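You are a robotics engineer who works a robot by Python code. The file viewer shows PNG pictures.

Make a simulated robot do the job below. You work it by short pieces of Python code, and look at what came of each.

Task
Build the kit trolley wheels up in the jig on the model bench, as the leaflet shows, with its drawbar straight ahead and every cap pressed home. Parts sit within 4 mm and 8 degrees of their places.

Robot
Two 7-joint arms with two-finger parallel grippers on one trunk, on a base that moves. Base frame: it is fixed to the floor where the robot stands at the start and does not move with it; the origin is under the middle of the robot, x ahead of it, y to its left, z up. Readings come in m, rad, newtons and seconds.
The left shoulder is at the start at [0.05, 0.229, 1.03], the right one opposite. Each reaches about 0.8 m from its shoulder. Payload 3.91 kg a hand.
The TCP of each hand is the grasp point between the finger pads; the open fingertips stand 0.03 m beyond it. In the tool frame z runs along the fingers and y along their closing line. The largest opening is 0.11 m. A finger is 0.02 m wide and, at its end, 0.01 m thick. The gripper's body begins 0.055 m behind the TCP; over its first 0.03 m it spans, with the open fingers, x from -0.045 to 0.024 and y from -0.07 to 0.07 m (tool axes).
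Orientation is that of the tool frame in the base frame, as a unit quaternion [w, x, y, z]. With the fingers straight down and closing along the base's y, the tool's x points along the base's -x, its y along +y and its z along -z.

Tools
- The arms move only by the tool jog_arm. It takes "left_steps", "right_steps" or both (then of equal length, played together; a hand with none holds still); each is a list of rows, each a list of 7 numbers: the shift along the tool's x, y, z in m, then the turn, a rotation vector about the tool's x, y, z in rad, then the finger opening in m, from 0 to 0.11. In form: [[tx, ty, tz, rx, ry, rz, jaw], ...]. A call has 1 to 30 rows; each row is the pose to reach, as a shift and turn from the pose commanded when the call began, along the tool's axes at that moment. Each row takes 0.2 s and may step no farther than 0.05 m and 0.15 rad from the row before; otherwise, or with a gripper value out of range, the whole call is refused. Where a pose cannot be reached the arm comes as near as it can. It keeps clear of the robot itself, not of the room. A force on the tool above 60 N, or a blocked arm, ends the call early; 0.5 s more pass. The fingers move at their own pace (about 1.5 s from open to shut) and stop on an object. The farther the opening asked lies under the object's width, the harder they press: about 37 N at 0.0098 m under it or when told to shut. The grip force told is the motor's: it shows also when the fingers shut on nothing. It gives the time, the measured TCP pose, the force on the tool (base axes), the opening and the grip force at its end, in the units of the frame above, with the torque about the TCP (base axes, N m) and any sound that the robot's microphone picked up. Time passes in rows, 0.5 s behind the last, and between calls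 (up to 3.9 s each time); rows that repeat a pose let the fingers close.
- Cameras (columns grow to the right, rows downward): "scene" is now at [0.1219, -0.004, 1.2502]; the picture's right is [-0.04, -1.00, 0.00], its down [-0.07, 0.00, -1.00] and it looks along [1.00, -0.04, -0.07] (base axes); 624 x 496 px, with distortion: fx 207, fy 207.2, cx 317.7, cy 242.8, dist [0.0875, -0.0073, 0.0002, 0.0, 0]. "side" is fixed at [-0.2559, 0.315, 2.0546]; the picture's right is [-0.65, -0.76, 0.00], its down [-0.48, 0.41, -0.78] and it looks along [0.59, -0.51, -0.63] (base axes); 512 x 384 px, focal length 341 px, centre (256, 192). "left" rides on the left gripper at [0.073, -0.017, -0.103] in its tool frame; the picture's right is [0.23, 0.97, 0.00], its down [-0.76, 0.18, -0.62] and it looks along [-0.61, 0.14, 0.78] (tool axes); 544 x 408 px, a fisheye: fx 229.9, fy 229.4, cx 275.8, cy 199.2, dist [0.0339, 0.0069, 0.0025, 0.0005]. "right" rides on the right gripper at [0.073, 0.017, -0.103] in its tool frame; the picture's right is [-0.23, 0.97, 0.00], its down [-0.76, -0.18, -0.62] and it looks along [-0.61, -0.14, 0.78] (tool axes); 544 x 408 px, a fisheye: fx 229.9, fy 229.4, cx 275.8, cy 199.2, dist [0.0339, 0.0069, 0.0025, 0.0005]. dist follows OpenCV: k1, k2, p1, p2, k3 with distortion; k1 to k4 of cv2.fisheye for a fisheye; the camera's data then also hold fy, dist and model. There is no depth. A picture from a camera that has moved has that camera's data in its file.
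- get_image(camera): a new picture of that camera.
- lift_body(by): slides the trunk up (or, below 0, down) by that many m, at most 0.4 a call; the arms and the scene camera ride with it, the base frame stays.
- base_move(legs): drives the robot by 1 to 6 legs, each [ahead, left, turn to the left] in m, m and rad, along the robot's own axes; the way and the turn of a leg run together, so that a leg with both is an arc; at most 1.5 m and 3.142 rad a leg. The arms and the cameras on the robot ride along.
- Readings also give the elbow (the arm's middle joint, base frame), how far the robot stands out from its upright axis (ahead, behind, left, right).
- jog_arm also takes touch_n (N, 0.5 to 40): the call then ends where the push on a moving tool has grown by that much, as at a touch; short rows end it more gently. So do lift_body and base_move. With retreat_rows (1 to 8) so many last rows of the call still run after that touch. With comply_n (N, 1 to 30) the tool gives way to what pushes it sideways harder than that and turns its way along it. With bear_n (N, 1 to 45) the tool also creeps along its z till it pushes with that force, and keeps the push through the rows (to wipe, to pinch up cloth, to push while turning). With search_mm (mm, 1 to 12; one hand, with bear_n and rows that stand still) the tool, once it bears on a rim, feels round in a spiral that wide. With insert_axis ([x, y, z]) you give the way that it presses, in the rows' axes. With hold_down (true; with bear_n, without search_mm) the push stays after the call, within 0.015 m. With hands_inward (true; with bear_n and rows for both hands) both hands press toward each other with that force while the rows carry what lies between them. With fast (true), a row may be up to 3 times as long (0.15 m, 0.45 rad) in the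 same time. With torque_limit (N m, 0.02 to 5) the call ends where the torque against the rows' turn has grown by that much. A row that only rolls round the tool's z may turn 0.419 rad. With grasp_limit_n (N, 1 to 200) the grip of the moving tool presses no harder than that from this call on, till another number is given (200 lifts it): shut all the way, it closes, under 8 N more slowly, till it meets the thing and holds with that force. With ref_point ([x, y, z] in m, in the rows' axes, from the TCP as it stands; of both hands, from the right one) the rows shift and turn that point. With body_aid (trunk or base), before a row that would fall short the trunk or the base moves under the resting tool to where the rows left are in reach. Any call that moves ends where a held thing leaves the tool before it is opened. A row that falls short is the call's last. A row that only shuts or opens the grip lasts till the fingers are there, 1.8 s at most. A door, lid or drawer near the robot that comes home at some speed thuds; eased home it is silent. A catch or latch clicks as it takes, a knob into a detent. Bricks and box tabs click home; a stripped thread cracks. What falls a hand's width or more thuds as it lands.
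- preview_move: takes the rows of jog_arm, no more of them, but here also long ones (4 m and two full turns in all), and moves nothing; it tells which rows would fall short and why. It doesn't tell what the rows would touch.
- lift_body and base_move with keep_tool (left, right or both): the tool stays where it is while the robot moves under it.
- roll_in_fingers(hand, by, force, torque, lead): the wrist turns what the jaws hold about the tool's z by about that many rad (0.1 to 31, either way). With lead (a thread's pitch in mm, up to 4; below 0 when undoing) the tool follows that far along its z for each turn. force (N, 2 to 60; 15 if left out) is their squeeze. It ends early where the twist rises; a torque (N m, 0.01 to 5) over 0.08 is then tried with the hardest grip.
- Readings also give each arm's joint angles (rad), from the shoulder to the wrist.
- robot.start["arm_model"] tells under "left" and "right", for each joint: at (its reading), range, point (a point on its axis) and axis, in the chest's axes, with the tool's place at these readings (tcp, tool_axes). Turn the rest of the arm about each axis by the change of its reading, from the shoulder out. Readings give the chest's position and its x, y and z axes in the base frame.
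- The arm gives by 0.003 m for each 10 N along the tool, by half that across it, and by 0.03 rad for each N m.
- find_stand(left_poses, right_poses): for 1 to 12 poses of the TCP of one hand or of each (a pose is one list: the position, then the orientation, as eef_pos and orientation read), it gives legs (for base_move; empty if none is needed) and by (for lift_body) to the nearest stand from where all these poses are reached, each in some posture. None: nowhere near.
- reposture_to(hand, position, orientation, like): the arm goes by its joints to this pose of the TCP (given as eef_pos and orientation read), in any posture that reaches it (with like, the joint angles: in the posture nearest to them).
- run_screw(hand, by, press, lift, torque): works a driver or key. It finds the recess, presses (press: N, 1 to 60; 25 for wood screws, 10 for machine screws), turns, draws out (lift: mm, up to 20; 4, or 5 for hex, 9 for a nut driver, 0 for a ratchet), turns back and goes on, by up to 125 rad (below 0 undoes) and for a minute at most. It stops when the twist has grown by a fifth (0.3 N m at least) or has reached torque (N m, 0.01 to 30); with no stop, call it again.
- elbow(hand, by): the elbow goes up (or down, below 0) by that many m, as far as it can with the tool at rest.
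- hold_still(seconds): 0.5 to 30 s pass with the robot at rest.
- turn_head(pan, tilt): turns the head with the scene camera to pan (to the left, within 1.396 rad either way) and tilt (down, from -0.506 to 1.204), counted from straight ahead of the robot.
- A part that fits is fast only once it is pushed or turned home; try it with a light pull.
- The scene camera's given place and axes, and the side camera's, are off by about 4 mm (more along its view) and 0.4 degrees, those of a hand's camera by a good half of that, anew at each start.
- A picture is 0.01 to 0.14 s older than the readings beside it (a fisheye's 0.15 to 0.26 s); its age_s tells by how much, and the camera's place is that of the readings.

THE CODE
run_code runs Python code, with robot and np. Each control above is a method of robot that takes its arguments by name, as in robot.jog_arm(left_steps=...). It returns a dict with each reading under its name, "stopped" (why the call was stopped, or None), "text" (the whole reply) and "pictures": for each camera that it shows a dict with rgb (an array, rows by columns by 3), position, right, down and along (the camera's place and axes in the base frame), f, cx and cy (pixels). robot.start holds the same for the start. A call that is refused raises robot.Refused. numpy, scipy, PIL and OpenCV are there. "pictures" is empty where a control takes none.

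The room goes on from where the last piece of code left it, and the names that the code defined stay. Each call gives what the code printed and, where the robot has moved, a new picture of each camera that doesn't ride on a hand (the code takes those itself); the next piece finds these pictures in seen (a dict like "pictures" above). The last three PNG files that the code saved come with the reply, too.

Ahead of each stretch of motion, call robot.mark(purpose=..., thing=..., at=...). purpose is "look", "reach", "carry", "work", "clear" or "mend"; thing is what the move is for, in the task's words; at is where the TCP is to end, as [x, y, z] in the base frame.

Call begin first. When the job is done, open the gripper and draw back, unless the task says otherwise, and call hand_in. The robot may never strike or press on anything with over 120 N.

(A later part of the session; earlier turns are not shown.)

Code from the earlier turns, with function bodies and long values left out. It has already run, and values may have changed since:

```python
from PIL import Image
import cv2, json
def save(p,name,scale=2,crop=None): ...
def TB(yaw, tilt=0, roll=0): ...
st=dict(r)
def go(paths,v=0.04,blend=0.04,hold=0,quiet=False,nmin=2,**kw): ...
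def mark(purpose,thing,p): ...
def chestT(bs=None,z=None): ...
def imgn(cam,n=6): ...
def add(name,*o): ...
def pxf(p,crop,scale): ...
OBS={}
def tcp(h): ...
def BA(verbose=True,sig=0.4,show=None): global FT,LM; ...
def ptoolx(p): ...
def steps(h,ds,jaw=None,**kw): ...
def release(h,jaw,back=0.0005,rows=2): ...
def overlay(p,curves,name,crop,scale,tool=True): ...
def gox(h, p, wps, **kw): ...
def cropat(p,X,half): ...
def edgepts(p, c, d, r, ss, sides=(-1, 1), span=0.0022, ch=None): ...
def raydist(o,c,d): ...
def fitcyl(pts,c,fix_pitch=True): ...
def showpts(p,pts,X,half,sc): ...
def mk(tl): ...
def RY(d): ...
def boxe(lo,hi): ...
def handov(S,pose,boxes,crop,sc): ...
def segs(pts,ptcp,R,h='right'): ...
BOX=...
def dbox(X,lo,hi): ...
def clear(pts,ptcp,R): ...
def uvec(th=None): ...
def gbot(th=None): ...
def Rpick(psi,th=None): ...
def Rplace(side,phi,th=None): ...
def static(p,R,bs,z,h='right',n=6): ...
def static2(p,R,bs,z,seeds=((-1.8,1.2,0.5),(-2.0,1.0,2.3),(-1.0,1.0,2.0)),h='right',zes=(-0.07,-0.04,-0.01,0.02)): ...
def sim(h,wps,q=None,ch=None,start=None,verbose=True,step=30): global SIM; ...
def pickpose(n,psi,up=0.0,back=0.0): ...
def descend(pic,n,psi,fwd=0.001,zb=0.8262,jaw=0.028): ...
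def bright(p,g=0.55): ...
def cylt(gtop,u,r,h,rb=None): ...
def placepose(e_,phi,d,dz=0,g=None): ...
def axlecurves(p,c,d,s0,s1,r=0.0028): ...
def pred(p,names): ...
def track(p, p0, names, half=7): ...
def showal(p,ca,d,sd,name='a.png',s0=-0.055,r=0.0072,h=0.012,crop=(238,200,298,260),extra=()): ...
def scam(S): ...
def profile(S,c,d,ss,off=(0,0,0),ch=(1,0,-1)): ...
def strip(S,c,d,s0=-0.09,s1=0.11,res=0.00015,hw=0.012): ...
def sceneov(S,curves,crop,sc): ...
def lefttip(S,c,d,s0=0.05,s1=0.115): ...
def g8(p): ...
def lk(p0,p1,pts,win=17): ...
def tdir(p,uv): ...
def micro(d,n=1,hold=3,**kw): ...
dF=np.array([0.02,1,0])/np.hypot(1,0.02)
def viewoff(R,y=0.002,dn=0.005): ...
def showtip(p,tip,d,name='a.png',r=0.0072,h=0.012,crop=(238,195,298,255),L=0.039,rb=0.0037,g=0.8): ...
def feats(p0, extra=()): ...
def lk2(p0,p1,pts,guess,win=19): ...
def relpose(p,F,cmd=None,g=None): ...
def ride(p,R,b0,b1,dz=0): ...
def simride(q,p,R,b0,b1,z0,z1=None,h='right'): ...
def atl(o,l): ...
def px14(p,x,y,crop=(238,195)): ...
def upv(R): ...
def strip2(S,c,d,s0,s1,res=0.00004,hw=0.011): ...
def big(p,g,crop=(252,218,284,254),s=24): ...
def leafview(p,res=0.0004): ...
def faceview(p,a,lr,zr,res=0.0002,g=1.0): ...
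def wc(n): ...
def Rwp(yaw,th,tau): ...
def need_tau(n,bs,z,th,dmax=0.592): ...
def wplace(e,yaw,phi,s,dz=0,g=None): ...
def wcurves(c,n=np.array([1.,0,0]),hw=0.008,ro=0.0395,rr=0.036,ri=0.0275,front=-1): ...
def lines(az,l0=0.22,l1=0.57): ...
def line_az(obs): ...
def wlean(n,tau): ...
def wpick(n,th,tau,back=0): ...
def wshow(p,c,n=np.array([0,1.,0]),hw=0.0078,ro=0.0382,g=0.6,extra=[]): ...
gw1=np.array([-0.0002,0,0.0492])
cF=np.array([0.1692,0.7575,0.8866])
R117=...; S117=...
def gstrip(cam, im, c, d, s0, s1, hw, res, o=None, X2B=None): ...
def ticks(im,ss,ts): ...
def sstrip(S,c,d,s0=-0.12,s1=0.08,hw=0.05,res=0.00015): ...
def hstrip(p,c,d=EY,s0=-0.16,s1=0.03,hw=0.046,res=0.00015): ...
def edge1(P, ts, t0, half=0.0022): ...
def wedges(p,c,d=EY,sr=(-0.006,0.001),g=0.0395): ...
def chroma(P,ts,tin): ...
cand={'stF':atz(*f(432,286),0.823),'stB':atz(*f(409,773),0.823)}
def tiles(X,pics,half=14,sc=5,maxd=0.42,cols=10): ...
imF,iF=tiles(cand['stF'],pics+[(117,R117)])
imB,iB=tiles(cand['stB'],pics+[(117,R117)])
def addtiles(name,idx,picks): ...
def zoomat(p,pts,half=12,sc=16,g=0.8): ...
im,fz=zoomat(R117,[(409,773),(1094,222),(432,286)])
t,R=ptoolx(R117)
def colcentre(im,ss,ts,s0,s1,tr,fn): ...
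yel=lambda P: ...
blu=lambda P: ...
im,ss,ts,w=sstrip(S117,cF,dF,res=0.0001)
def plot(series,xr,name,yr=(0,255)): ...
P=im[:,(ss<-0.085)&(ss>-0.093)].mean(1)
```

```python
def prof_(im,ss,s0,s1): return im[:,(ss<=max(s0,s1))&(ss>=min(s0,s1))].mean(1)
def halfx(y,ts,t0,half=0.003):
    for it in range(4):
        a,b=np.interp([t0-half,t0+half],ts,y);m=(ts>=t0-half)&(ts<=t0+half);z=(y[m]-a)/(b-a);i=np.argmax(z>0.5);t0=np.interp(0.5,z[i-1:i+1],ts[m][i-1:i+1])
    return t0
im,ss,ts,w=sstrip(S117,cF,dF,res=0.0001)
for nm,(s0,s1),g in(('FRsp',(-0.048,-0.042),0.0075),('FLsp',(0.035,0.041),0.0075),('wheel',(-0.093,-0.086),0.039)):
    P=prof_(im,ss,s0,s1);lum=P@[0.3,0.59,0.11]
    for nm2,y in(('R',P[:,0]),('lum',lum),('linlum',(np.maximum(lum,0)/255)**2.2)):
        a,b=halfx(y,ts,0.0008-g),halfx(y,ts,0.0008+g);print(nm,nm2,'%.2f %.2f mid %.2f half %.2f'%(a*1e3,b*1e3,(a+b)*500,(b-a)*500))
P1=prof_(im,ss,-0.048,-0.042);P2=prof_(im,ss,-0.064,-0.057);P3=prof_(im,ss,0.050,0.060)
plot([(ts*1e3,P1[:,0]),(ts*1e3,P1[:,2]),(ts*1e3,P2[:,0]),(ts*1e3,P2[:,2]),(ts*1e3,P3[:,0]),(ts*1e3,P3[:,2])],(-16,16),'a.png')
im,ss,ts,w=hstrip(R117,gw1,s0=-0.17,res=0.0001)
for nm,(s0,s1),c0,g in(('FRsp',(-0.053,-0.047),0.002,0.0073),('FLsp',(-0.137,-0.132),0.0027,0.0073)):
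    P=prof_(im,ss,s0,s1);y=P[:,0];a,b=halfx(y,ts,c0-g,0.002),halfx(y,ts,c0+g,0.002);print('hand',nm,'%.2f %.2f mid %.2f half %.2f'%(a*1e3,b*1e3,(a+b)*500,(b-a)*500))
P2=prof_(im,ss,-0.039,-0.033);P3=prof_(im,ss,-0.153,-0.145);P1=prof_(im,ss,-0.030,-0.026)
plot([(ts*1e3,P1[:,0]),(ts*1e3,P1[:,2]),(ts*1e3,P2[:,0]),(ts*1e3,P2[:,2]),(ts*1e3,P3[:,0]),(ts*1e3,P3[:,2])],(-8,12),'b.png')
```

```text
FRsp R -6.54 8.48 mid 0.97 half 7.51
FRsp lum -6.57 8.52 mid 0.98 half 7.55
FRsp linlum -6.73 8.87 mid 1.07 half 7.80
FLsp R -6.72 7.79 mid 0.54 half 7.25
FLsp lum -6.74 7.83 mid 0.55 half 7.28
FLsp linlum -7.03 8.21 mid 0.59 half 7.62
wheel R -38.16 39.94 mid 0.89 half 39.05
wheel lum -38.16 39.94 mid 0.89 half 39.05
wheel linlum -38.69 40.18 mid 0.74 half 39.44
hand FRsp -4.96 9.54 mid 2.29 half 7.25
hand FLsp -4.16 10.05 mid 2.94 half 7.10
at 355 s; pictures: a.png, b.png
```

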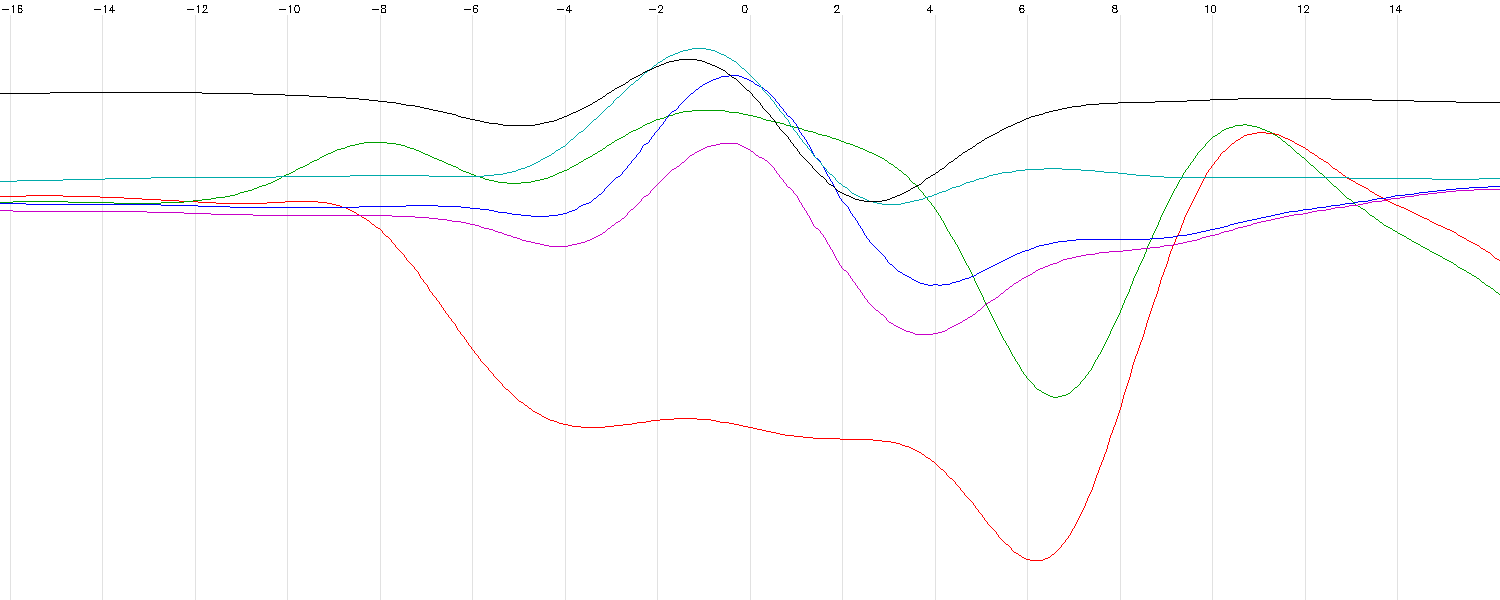

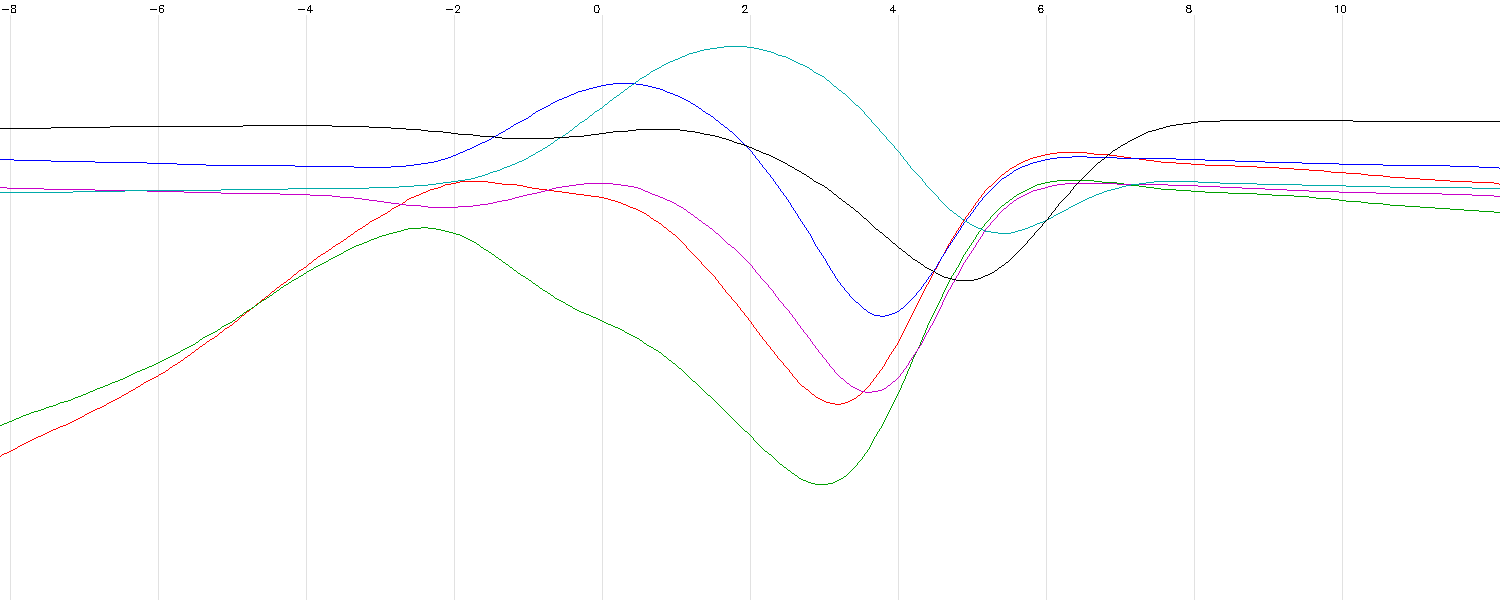

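```python
def solve2(dh,ds,R,ws):
    wh=R@np.array([0.9075,0,0.4201]);x=np.linalg.solve(np.array([wh[[0,2]],ws[[0,2]]]),[dh,ds]);return np.array([x[0],0,x[1]])
def spmid(im,ss,ts,s,c0,g=0.0073,half=0.0022,hw=0.003):
    y=prof_(im,ss,s-hw,s+hw)[:,0];a,b=halfx(y,ts,c0-g,half),halfx(y,ts,c0+g,half);return (a+b)*500,(b-a)*500
d=np.array([0.00167,0,-0.00101])+0.0125*dF
steps('right',[d*[min(1,k/3),k/4,min(1,k/3)] for k in range(1,5)]+[d]*4)
R118=imgn('right',14);S118=imgn('scene',12)
imh,ssh,tsh,wh=hstrip(R118,gw1,s0=-0.17,res=0.00015);ims,sss,tss,ws=sstrip(S118,cF,dF,res=0.00015)
print('hand spacers',spmid(imh,ssh,tsh,-0.0375,0),spmid(imh,ssh,tsh,-0.122,0.0007))
print('scene spacers',spmid(ims,sss,tss,-0.045,0.001,half=0.003),spmid(ims,sss,tss,0.038,0.0005,half=0.003),'wheel',spmid(ims,sss,tss,-0.077,0.0005,0.039,0.003))
Image.fromarray(np.vstack([ticks(ims,sss,tss)[:,:1330],ticks(imh,ssh,tsh)[:,:1330]])).save('a.png')
```

```text
t 357.1 
  right [0.1769 0.6754 0.9361] z [-0.174  0.002 -0.985] y [-0.015 -1.     0.001] w 0.018 g 14.4 F [-0.6 -0.2  0.1] elb [0.23 0.38 1.19]
hand spacers (np.float64(0.3085814201431924), np.float64(7.184638705500269)) (np.float64(1.2844664800172414), np.float64(7.11337505270874))
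scene spacers (np.float64(0.8139116271823036), np.float64(7.450566671580089)) (np.float64(0.3387051348462556), np.float64(7.191950455631086)) wheel (np.float64(-1.039300200101692), np.float64(38.71102496515406))
at 357 s; pictures: scene, side, a.png
```

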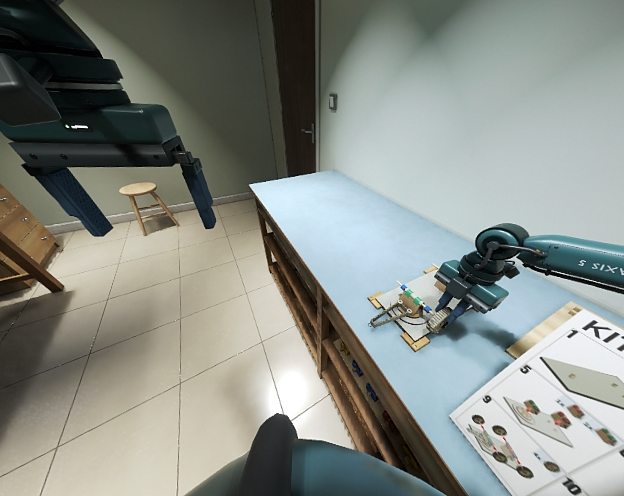

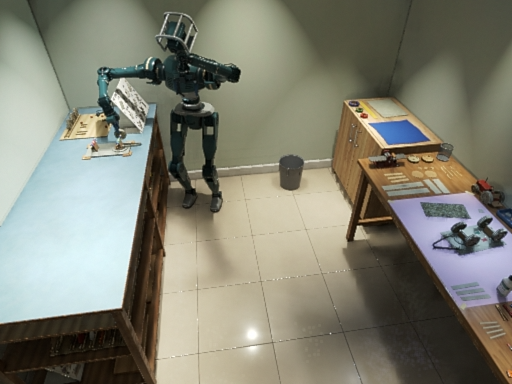

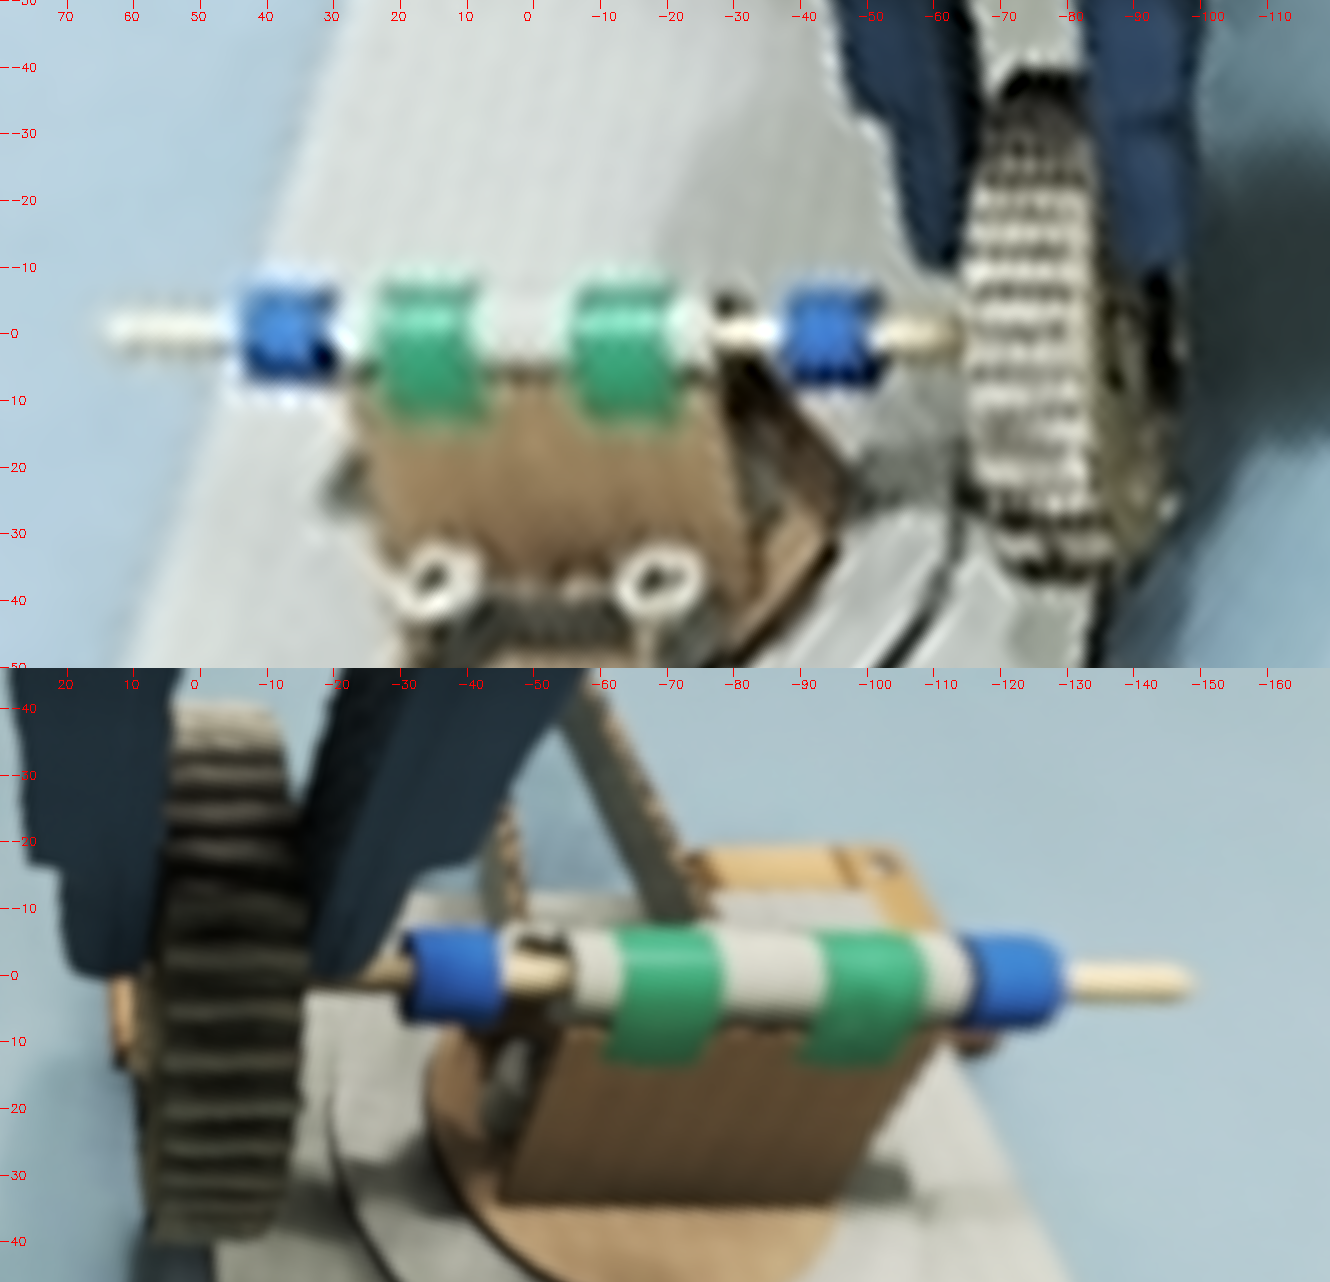

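```python
def meas(Rp,S,sh,swheel,c=None,d=None,sn=-0.045,sf=0.038,name='a.png',g=None,prev=None):
    c=cF if c is None else c;d=dF if d is None else d
    imh,ssh,tsh,wh=hstrip(Rp,gw1 if g is None else g,s0=-0.17,res=0.00015);ims,sss,tss,ws=sstrip(S,c,d,res=0.00015)
    try: print('hand spacers',[np.round(spmid(imh,ssh,tsh,s,0.0003),2) for s in sh])
    except Exception as e: print(e)
    try: print('scene spacers',np.round(spmid(ims,sss,tss,sn,0.001,half=0.003),2),np.round(spmid(ims,sss,tss,sf,0.0005,half=0.003),2),'wheel',np.round(spmid(ims,sss,tss,swheel,0.0,0.039,0.003),2))
    except Exception as e: print(e)
    Image.fromarray(np.vstack([ticks(ims,sss,tss)[:,:1330],ticks(imh,ssh,tsh)[:,:1330]])).save(name)
e=solve2(-0.00005,0.001,tcp('right')[1],ws);print(e)
steps('right',[e,e]+[e+dF*0.001*k for k in range(1,10)]+[e+dF*0.009]*3,touch_n=4)
R119=imgn('right',14);S119=imgn('scene',12)
meas(R119,S119,(-0.0295,-0.113),-0.068)
```

```text
[-0.0006  0.     -0.0008]
t 360.1 
  right [0.177  0.6864 0.9343] z [-0.175  0.003 -0.985] y [-0.016 -1.    -0.001] w 0.018 g 14.0 F [ 0.6 -0.1 -0.4] elb [0.24 0.4  1.19]
hand spacers [array([0.46, 7.05]), array([0.63, 7.11])]
scene spacers [0.86 7.35] [0.42 7.15] wheel [-0.07 38.49]
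at 360 s; pictures: scene, side, a.png
```

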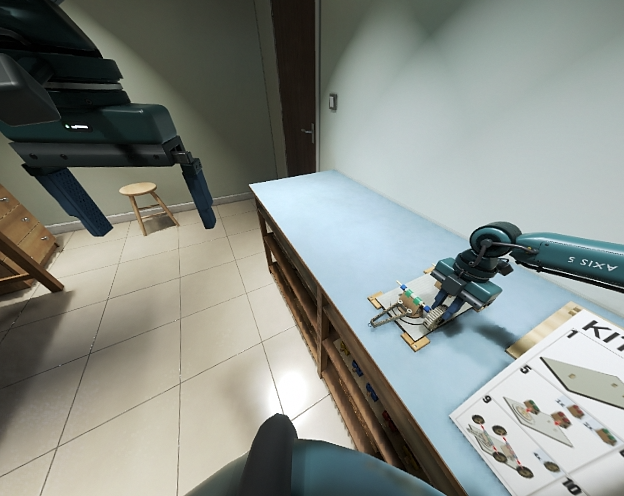

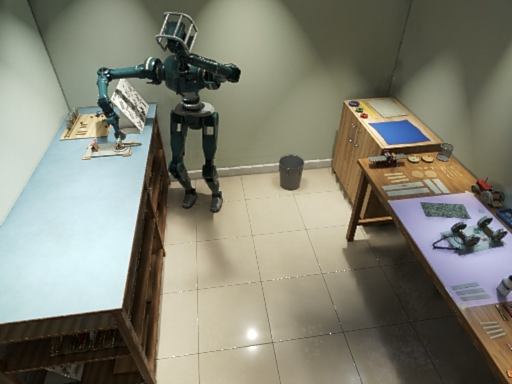

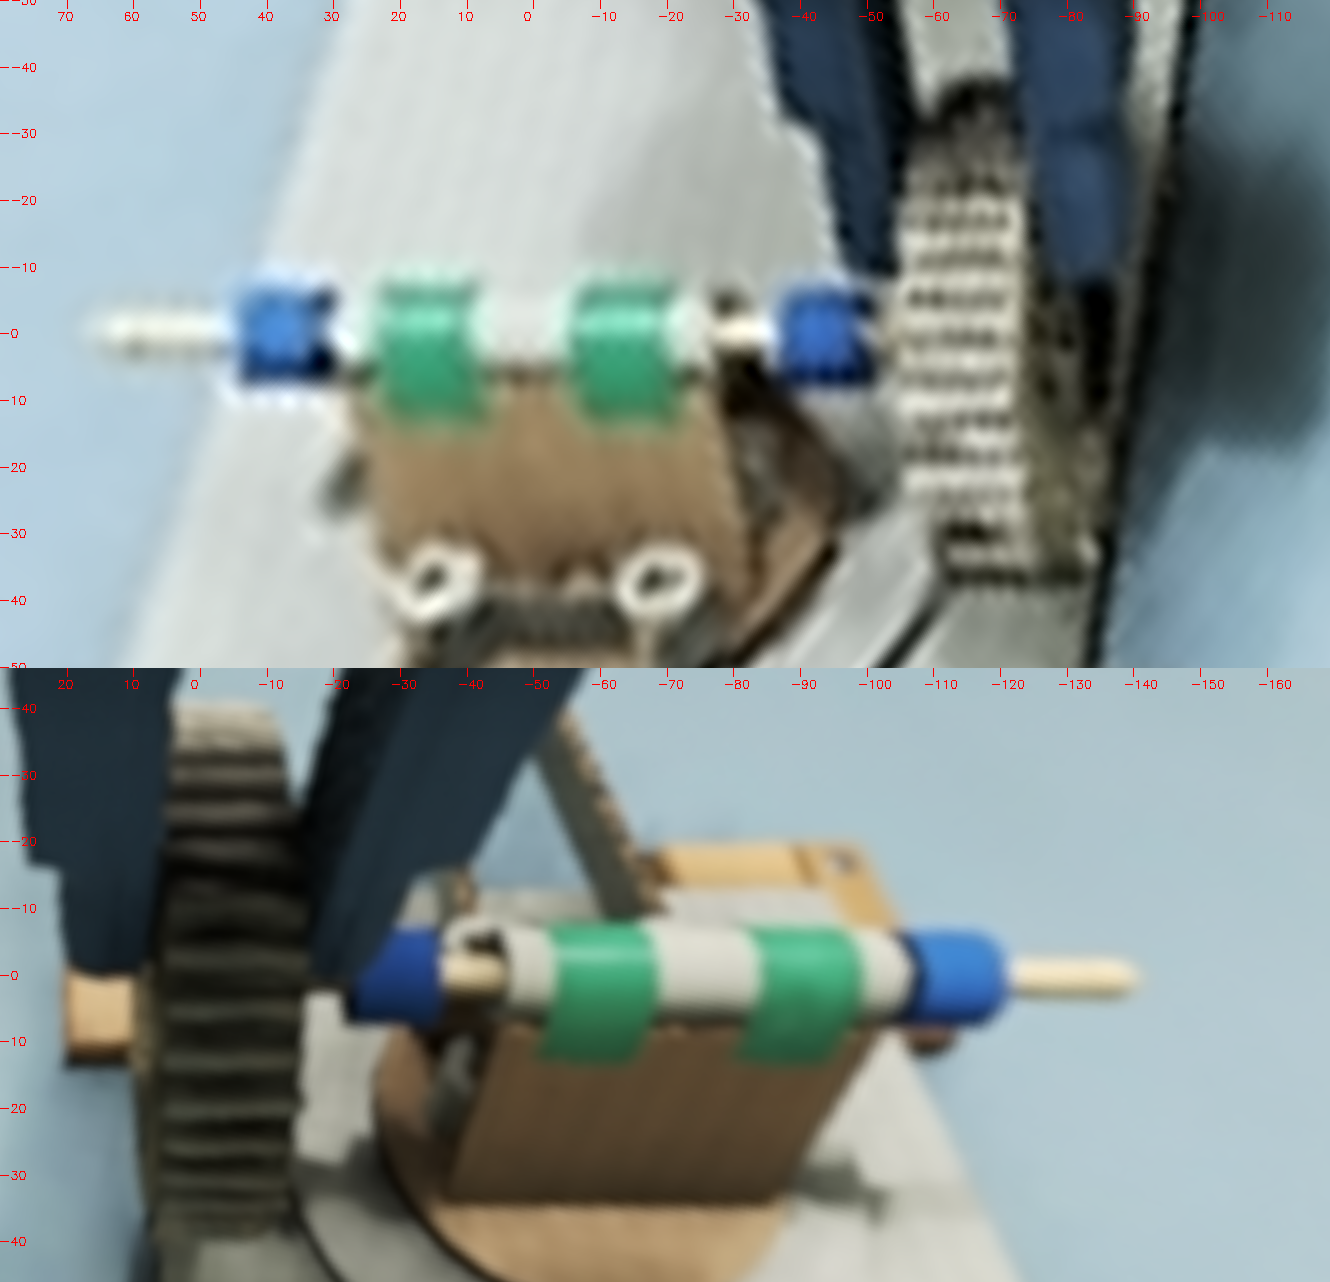

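```python
e=np.array([-0.0002,0,0.0])
steps('right',[e+dF*0.00125*k for k in range(1,5)]+[e+dF*0.005]*3,touch_n=4)
R120=imgn('right',14);S120=imgn('scene',12)
meas(R120,S120,(-0.028,-0.108),-0.063)
```

```text
t 361.7 
  right [0.1771 0.6924 0.9346] z [-0.176  0.002 -0.984] y [-0.016 -1.     0.   ] w 0.018 g 13.9 F [0.9 0.2 0.3] elb [0.23 0.4  1.19]
hand spacers [array([-0.33,  7.99]), array([0.1 , 7.05])]
scene spacers [1.06 6.9 ] [0.52 7.11] wheel [ 0.29 38.87]
at 362 s; pictures: scene, side, a.png
```

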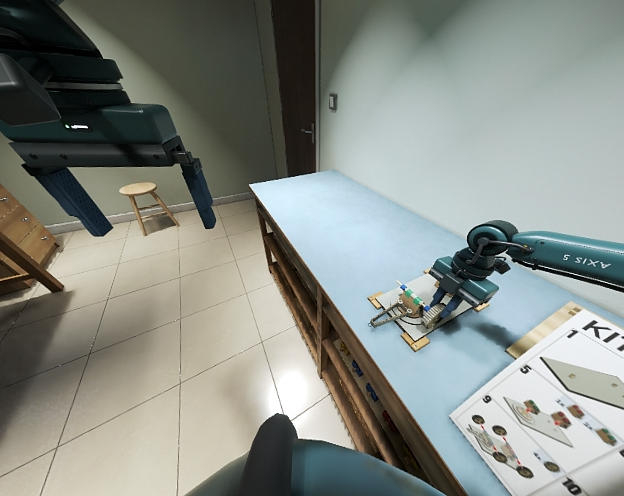

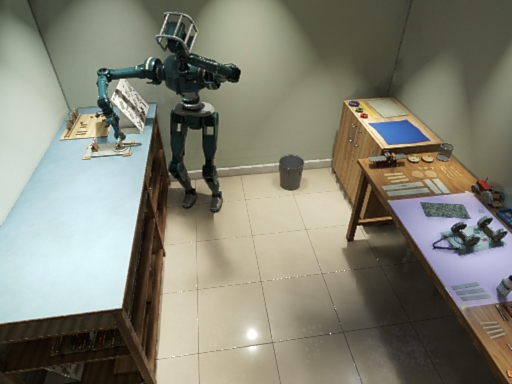

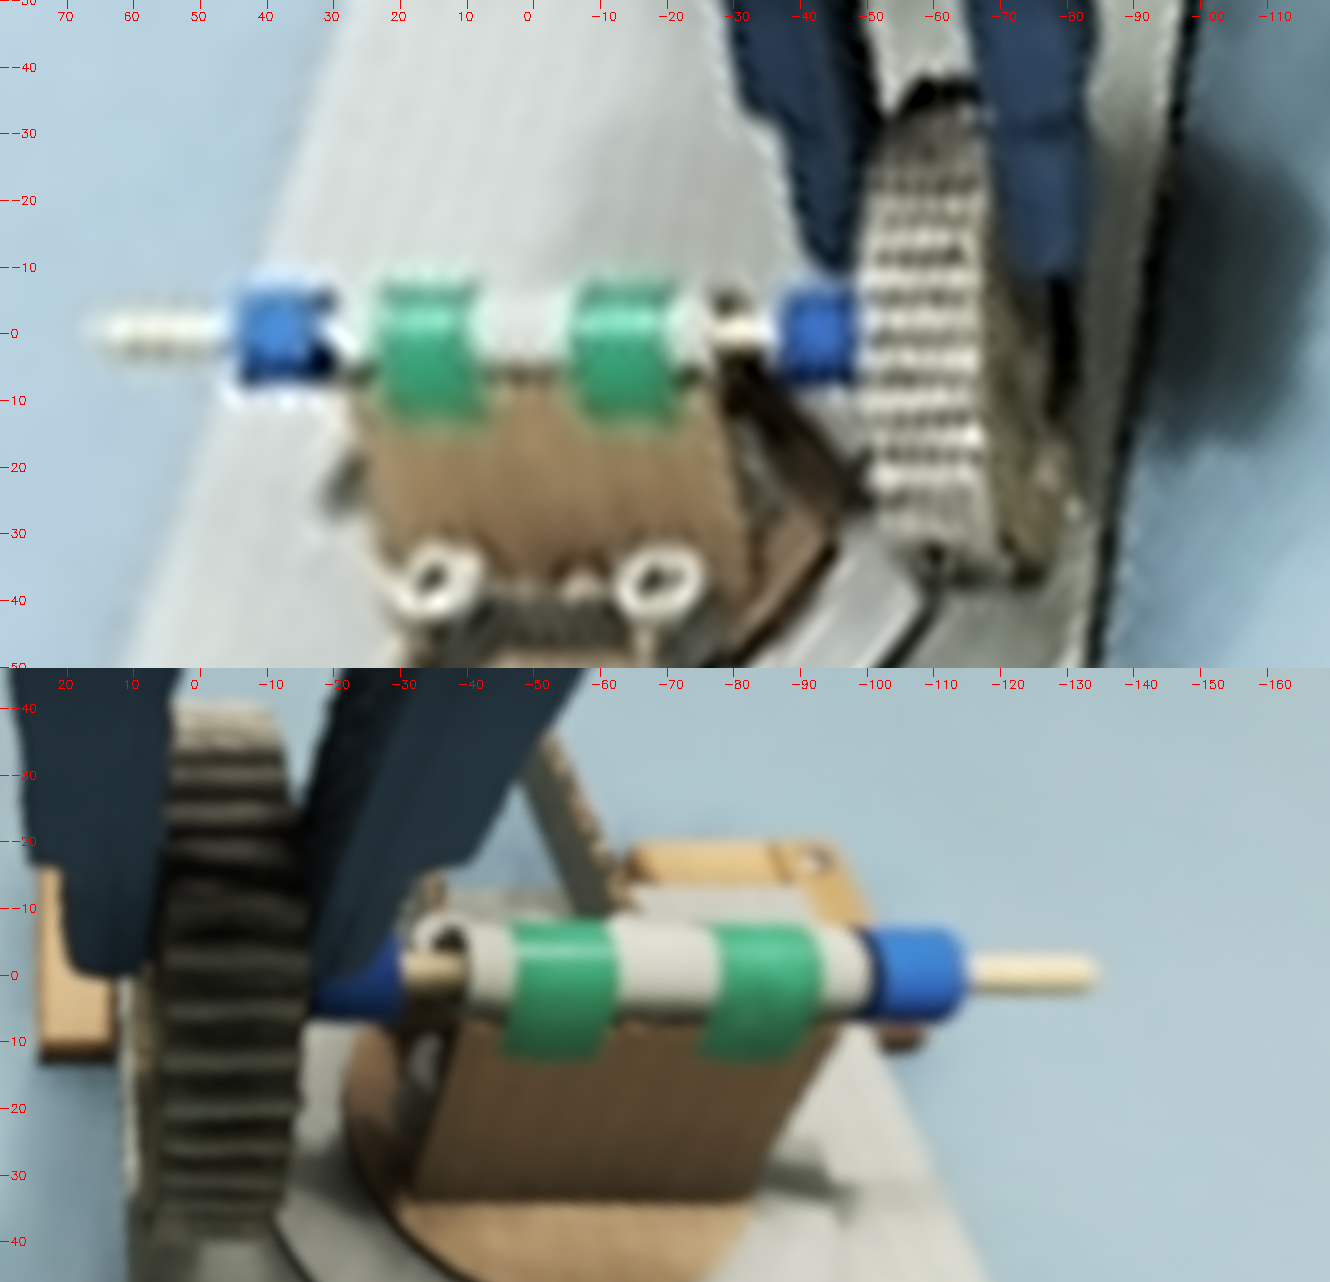

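```python
e=np.array([-0.0004,0,0.0003])
steps('right',[e*min(1,k/2)+dF*0.0165*k/9 for k in range(1,10)]+[e+dF*0.0165]*2,touch_n=3)
R121=imgn('right',14);S121=imgn('scene',12)
meas(R121,S121,(-0.0915,),-0.049,sn=-0.033)
```

```text
t 364.1 
  right [0.1772 0.7086 0.9355] z [-0.175  0.002 -0.985] y [-0.016 -1.     0.001] w 0.018 g 14.7 F [-0.4  0.4 -0.3] elb [0.24 0.41 1.19]
hand spacers [array([0.04, 7.02])]
scene spacers [0.67 6.88] [0.56 7.25] wheel [ 0.47 39.38]
at 364 s; pictures: scene, side, a.png
```

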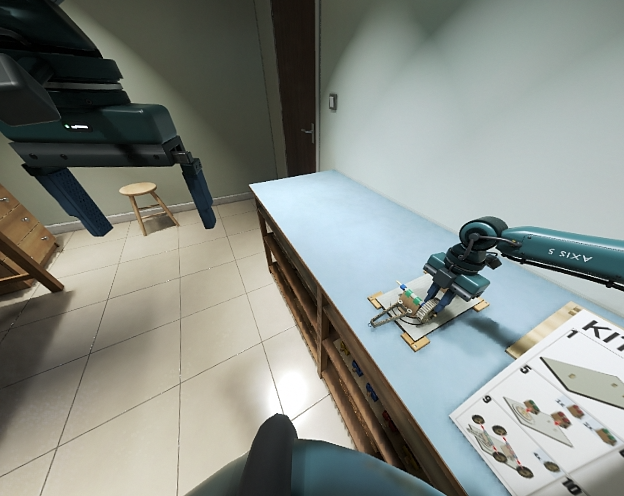

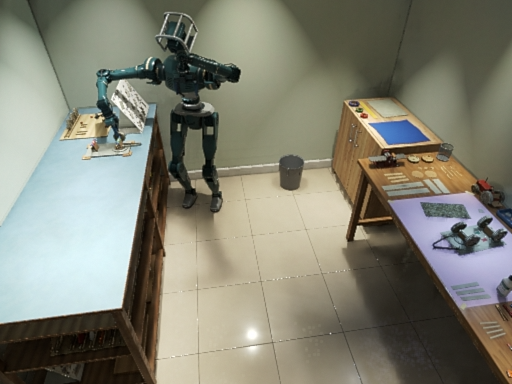

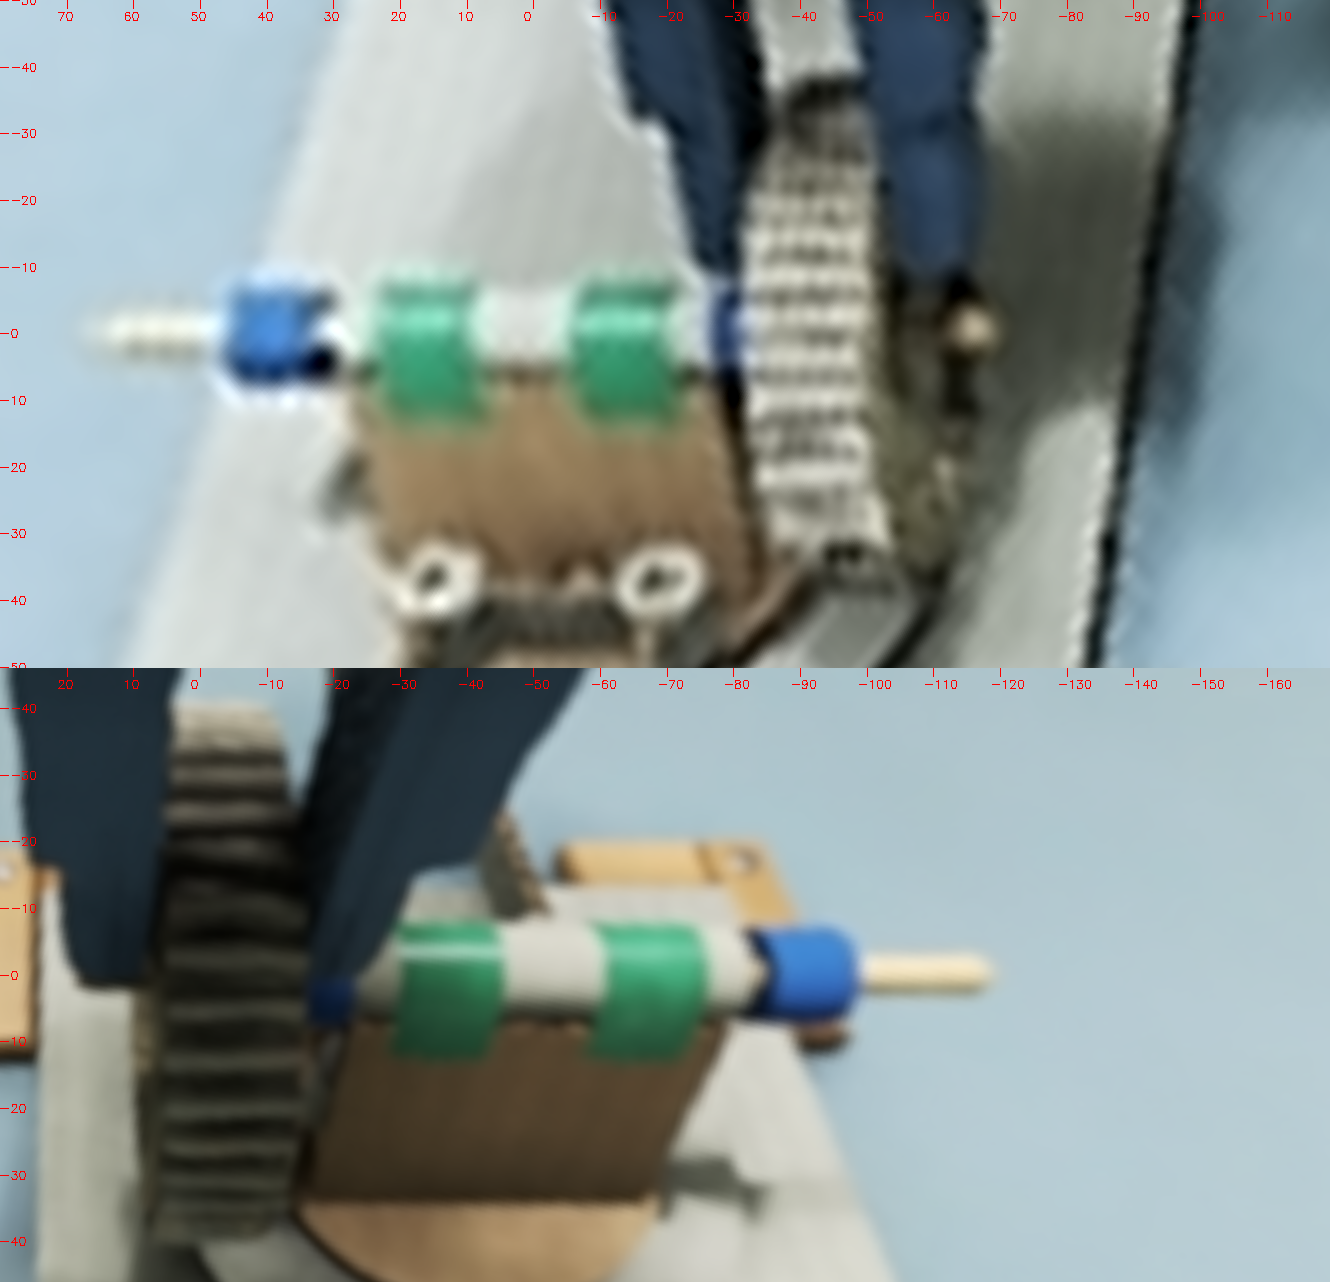

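```python
t,R=tcp('right')
BOX['wFR']=((0.128,0.698,0.846),(0.209,0.718,0.926))
pk,Rk=wpick('w2',0,12.3)
wps=[(t+[0.003,0,0.045],R,0.036),(np.array([0.33,0.62,1.02]),TB(140,0),0.064),(pk-0.085*Rk[:,2]+[-0.03,0.02,0],Rk,0.064),(pk-0.034*Rk[:,2],Rk,0.064)]
sim('right',wps+[(pk,Rk)])
if SIM['ok']:
    mark('clear','wheel',wps[0][0]);release('right',0.034,back=0.0,rows=2)
    mark('reach','wheel',pk)
    go({'right':wps},v=0.035,hold=2)
    R122=imgn('right',10);S122=imgn('scene',12);save(R122['sh'][::-1,::-1],'a.png',3,(20,140,524,408));f=pxf(R122,(20,140),3)
    pred(R122,['w2','w3','red1','red2','sBR','sFR']);print(chestT()[0],st['right_joint angles'])
    ims,sss,tss,ws=sstrip(S122,cF,dF,s0=-0.09,s1=0.11);Image.fromarray(ticks(ims,sss,tss)).save('b.png')
    print('far spacer',spmid(ims,sss,tss,0.039,-0.0005,half=0.003))
```

```text
right err 0.0000 {'leaf': 0.035, 'wall': 0.169, 'back': 0.091, 'bench': 0.129, 'obj': 0.056} margin 0.44 dq 0.16 q4 0.61 q6 1.04 q [ 1.35  1.44 -1.89  0.61 -1.2   1.04  1.93] elb [0.23 0.36 1.19]
t 364.9 
  right [0.1773 0.7085 0.9354] z [-0.175  0.002 -0.985] y [-0.016 -1.     0.001] w 0.0342 g 0.1 F [-0.1 -1.2  0.6] elb [0.24 0.41 1.19]
t 369.4 
  right [0.5441 0.4319 0.9456] z [ 0.208 -0.003 -0.978] y [-0.978 -0.002 -0.208] w 0.0641 g 0.1 F [ 0.1 -0.9  0.7] elb [0.23 0.34 1.2 ]
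w2 746 406
w3 826 713
red1 36 439
red2 622 717
sBR 322 28
sFR -88 69
[-0.3059  0.4403  1.2073] [1.311, 1.527, -1.646, 0.74, -1.419, 1.147, 2.007]
far spacer (np.float64(-0.34460703039219337), np.float64(7.293871150423096))
at 369 s; pictures: scene, side, a.png, b.png
```

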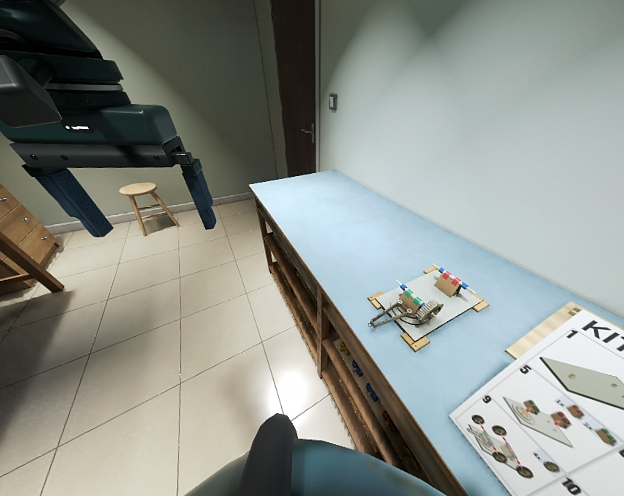

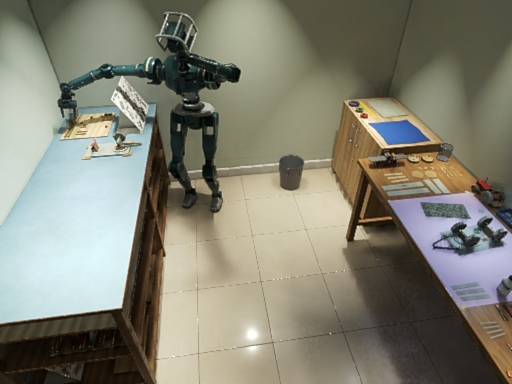

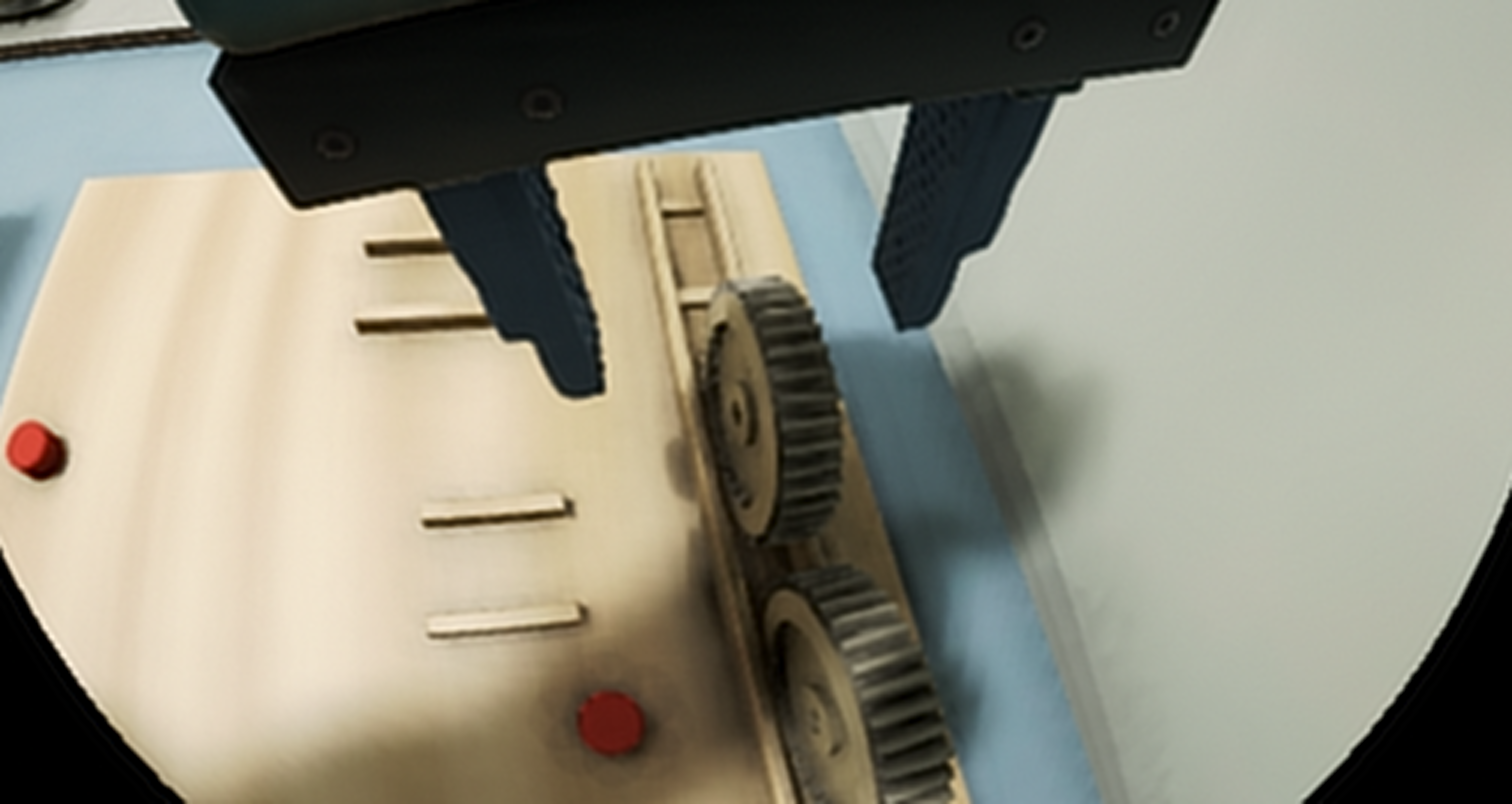

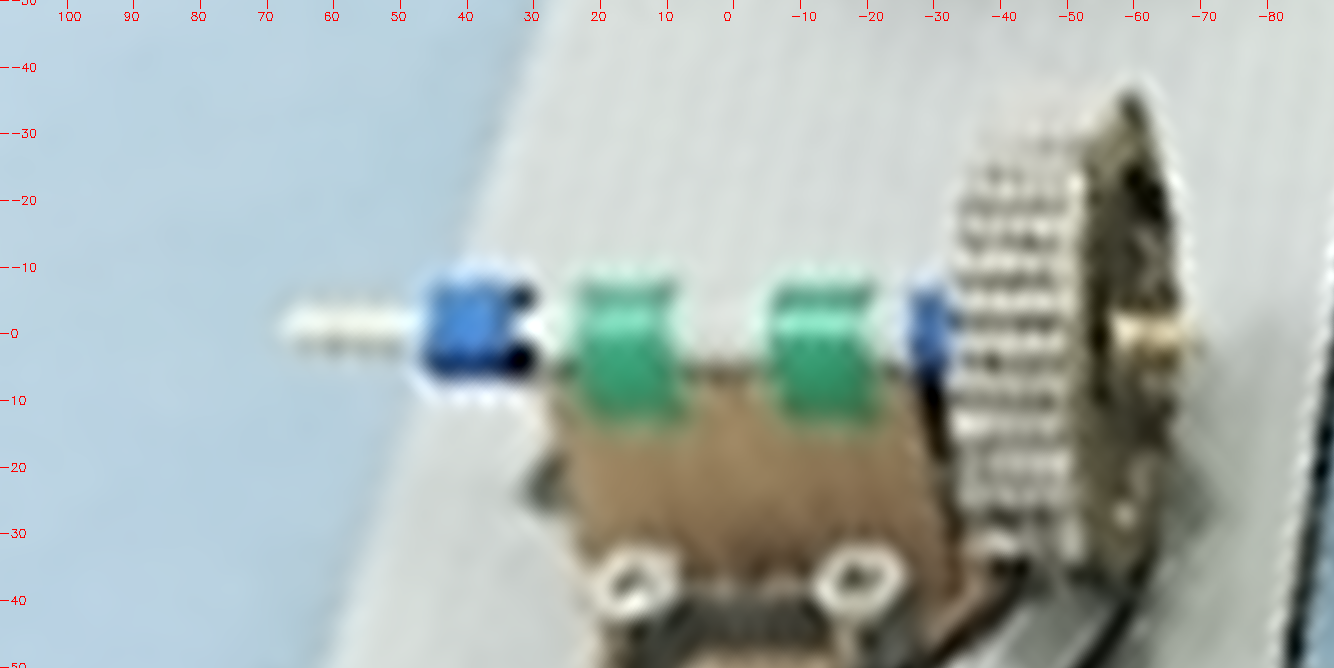

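```python
add('w2',f(738,412));add('w3',f(816,718));add('red1',f(32,447));add('red2',f(610,723))
BA(show=['w2','w3']);t,R=ptoolx(R122);print(t,R122['ex'])
gox('right',R122,[(pk-0.02*Rk[:,2],Rk,0.064),(pk,Rk,0.064)],v=0.007,blend=0.01,hold=2,touch_n=5)
R123=imgn('right',10);save(R123['sh'][::-1,::-1],'a.png',3,(20,140,524,408));f=pxf(R123,(20,140),3)
pred(R123,['w2','w3','red1','red2']);print(pk)
```

```text
right [ 0.6  3.2 -2.9 -2.6  0.3 -2.4] +- [0.2 0.2 0.2 0.9 0.7 0.7]
w2       [0.5613 0.4326 0.8663] [0.3 0.2 0.4] [0.3, 0.3, 0.1, 0.2, 0.5, 0.3, 0.1, 0.3]
w3       [0.561  0.3451 0.8664] [0.3 0.3 0.4] [0.2, 0.0, 0.4, 0.4, 0.3, 0.4, 0.3, 0.2]
[0.546  0.4322 0.9466] [-0.002   0.0011 -0.0001 -0.0035 -0.0029  0.0028]
t 371.5 
  right [0.5483 0.4326 0.9133] z [ 0.209 -0.002 -0.978] y [-0.978 -0.002 -0.209] w 0.0641 g 0.0 F [-0.1 -0.2  0. ] elb [0.23 0.36 1.18]
w2 757 360
w3 853 721
red1 -30 398
red2 609 725
[0.5502 0.4326 0.9138]
at 372 s; pictures: scene, side, a.png
```

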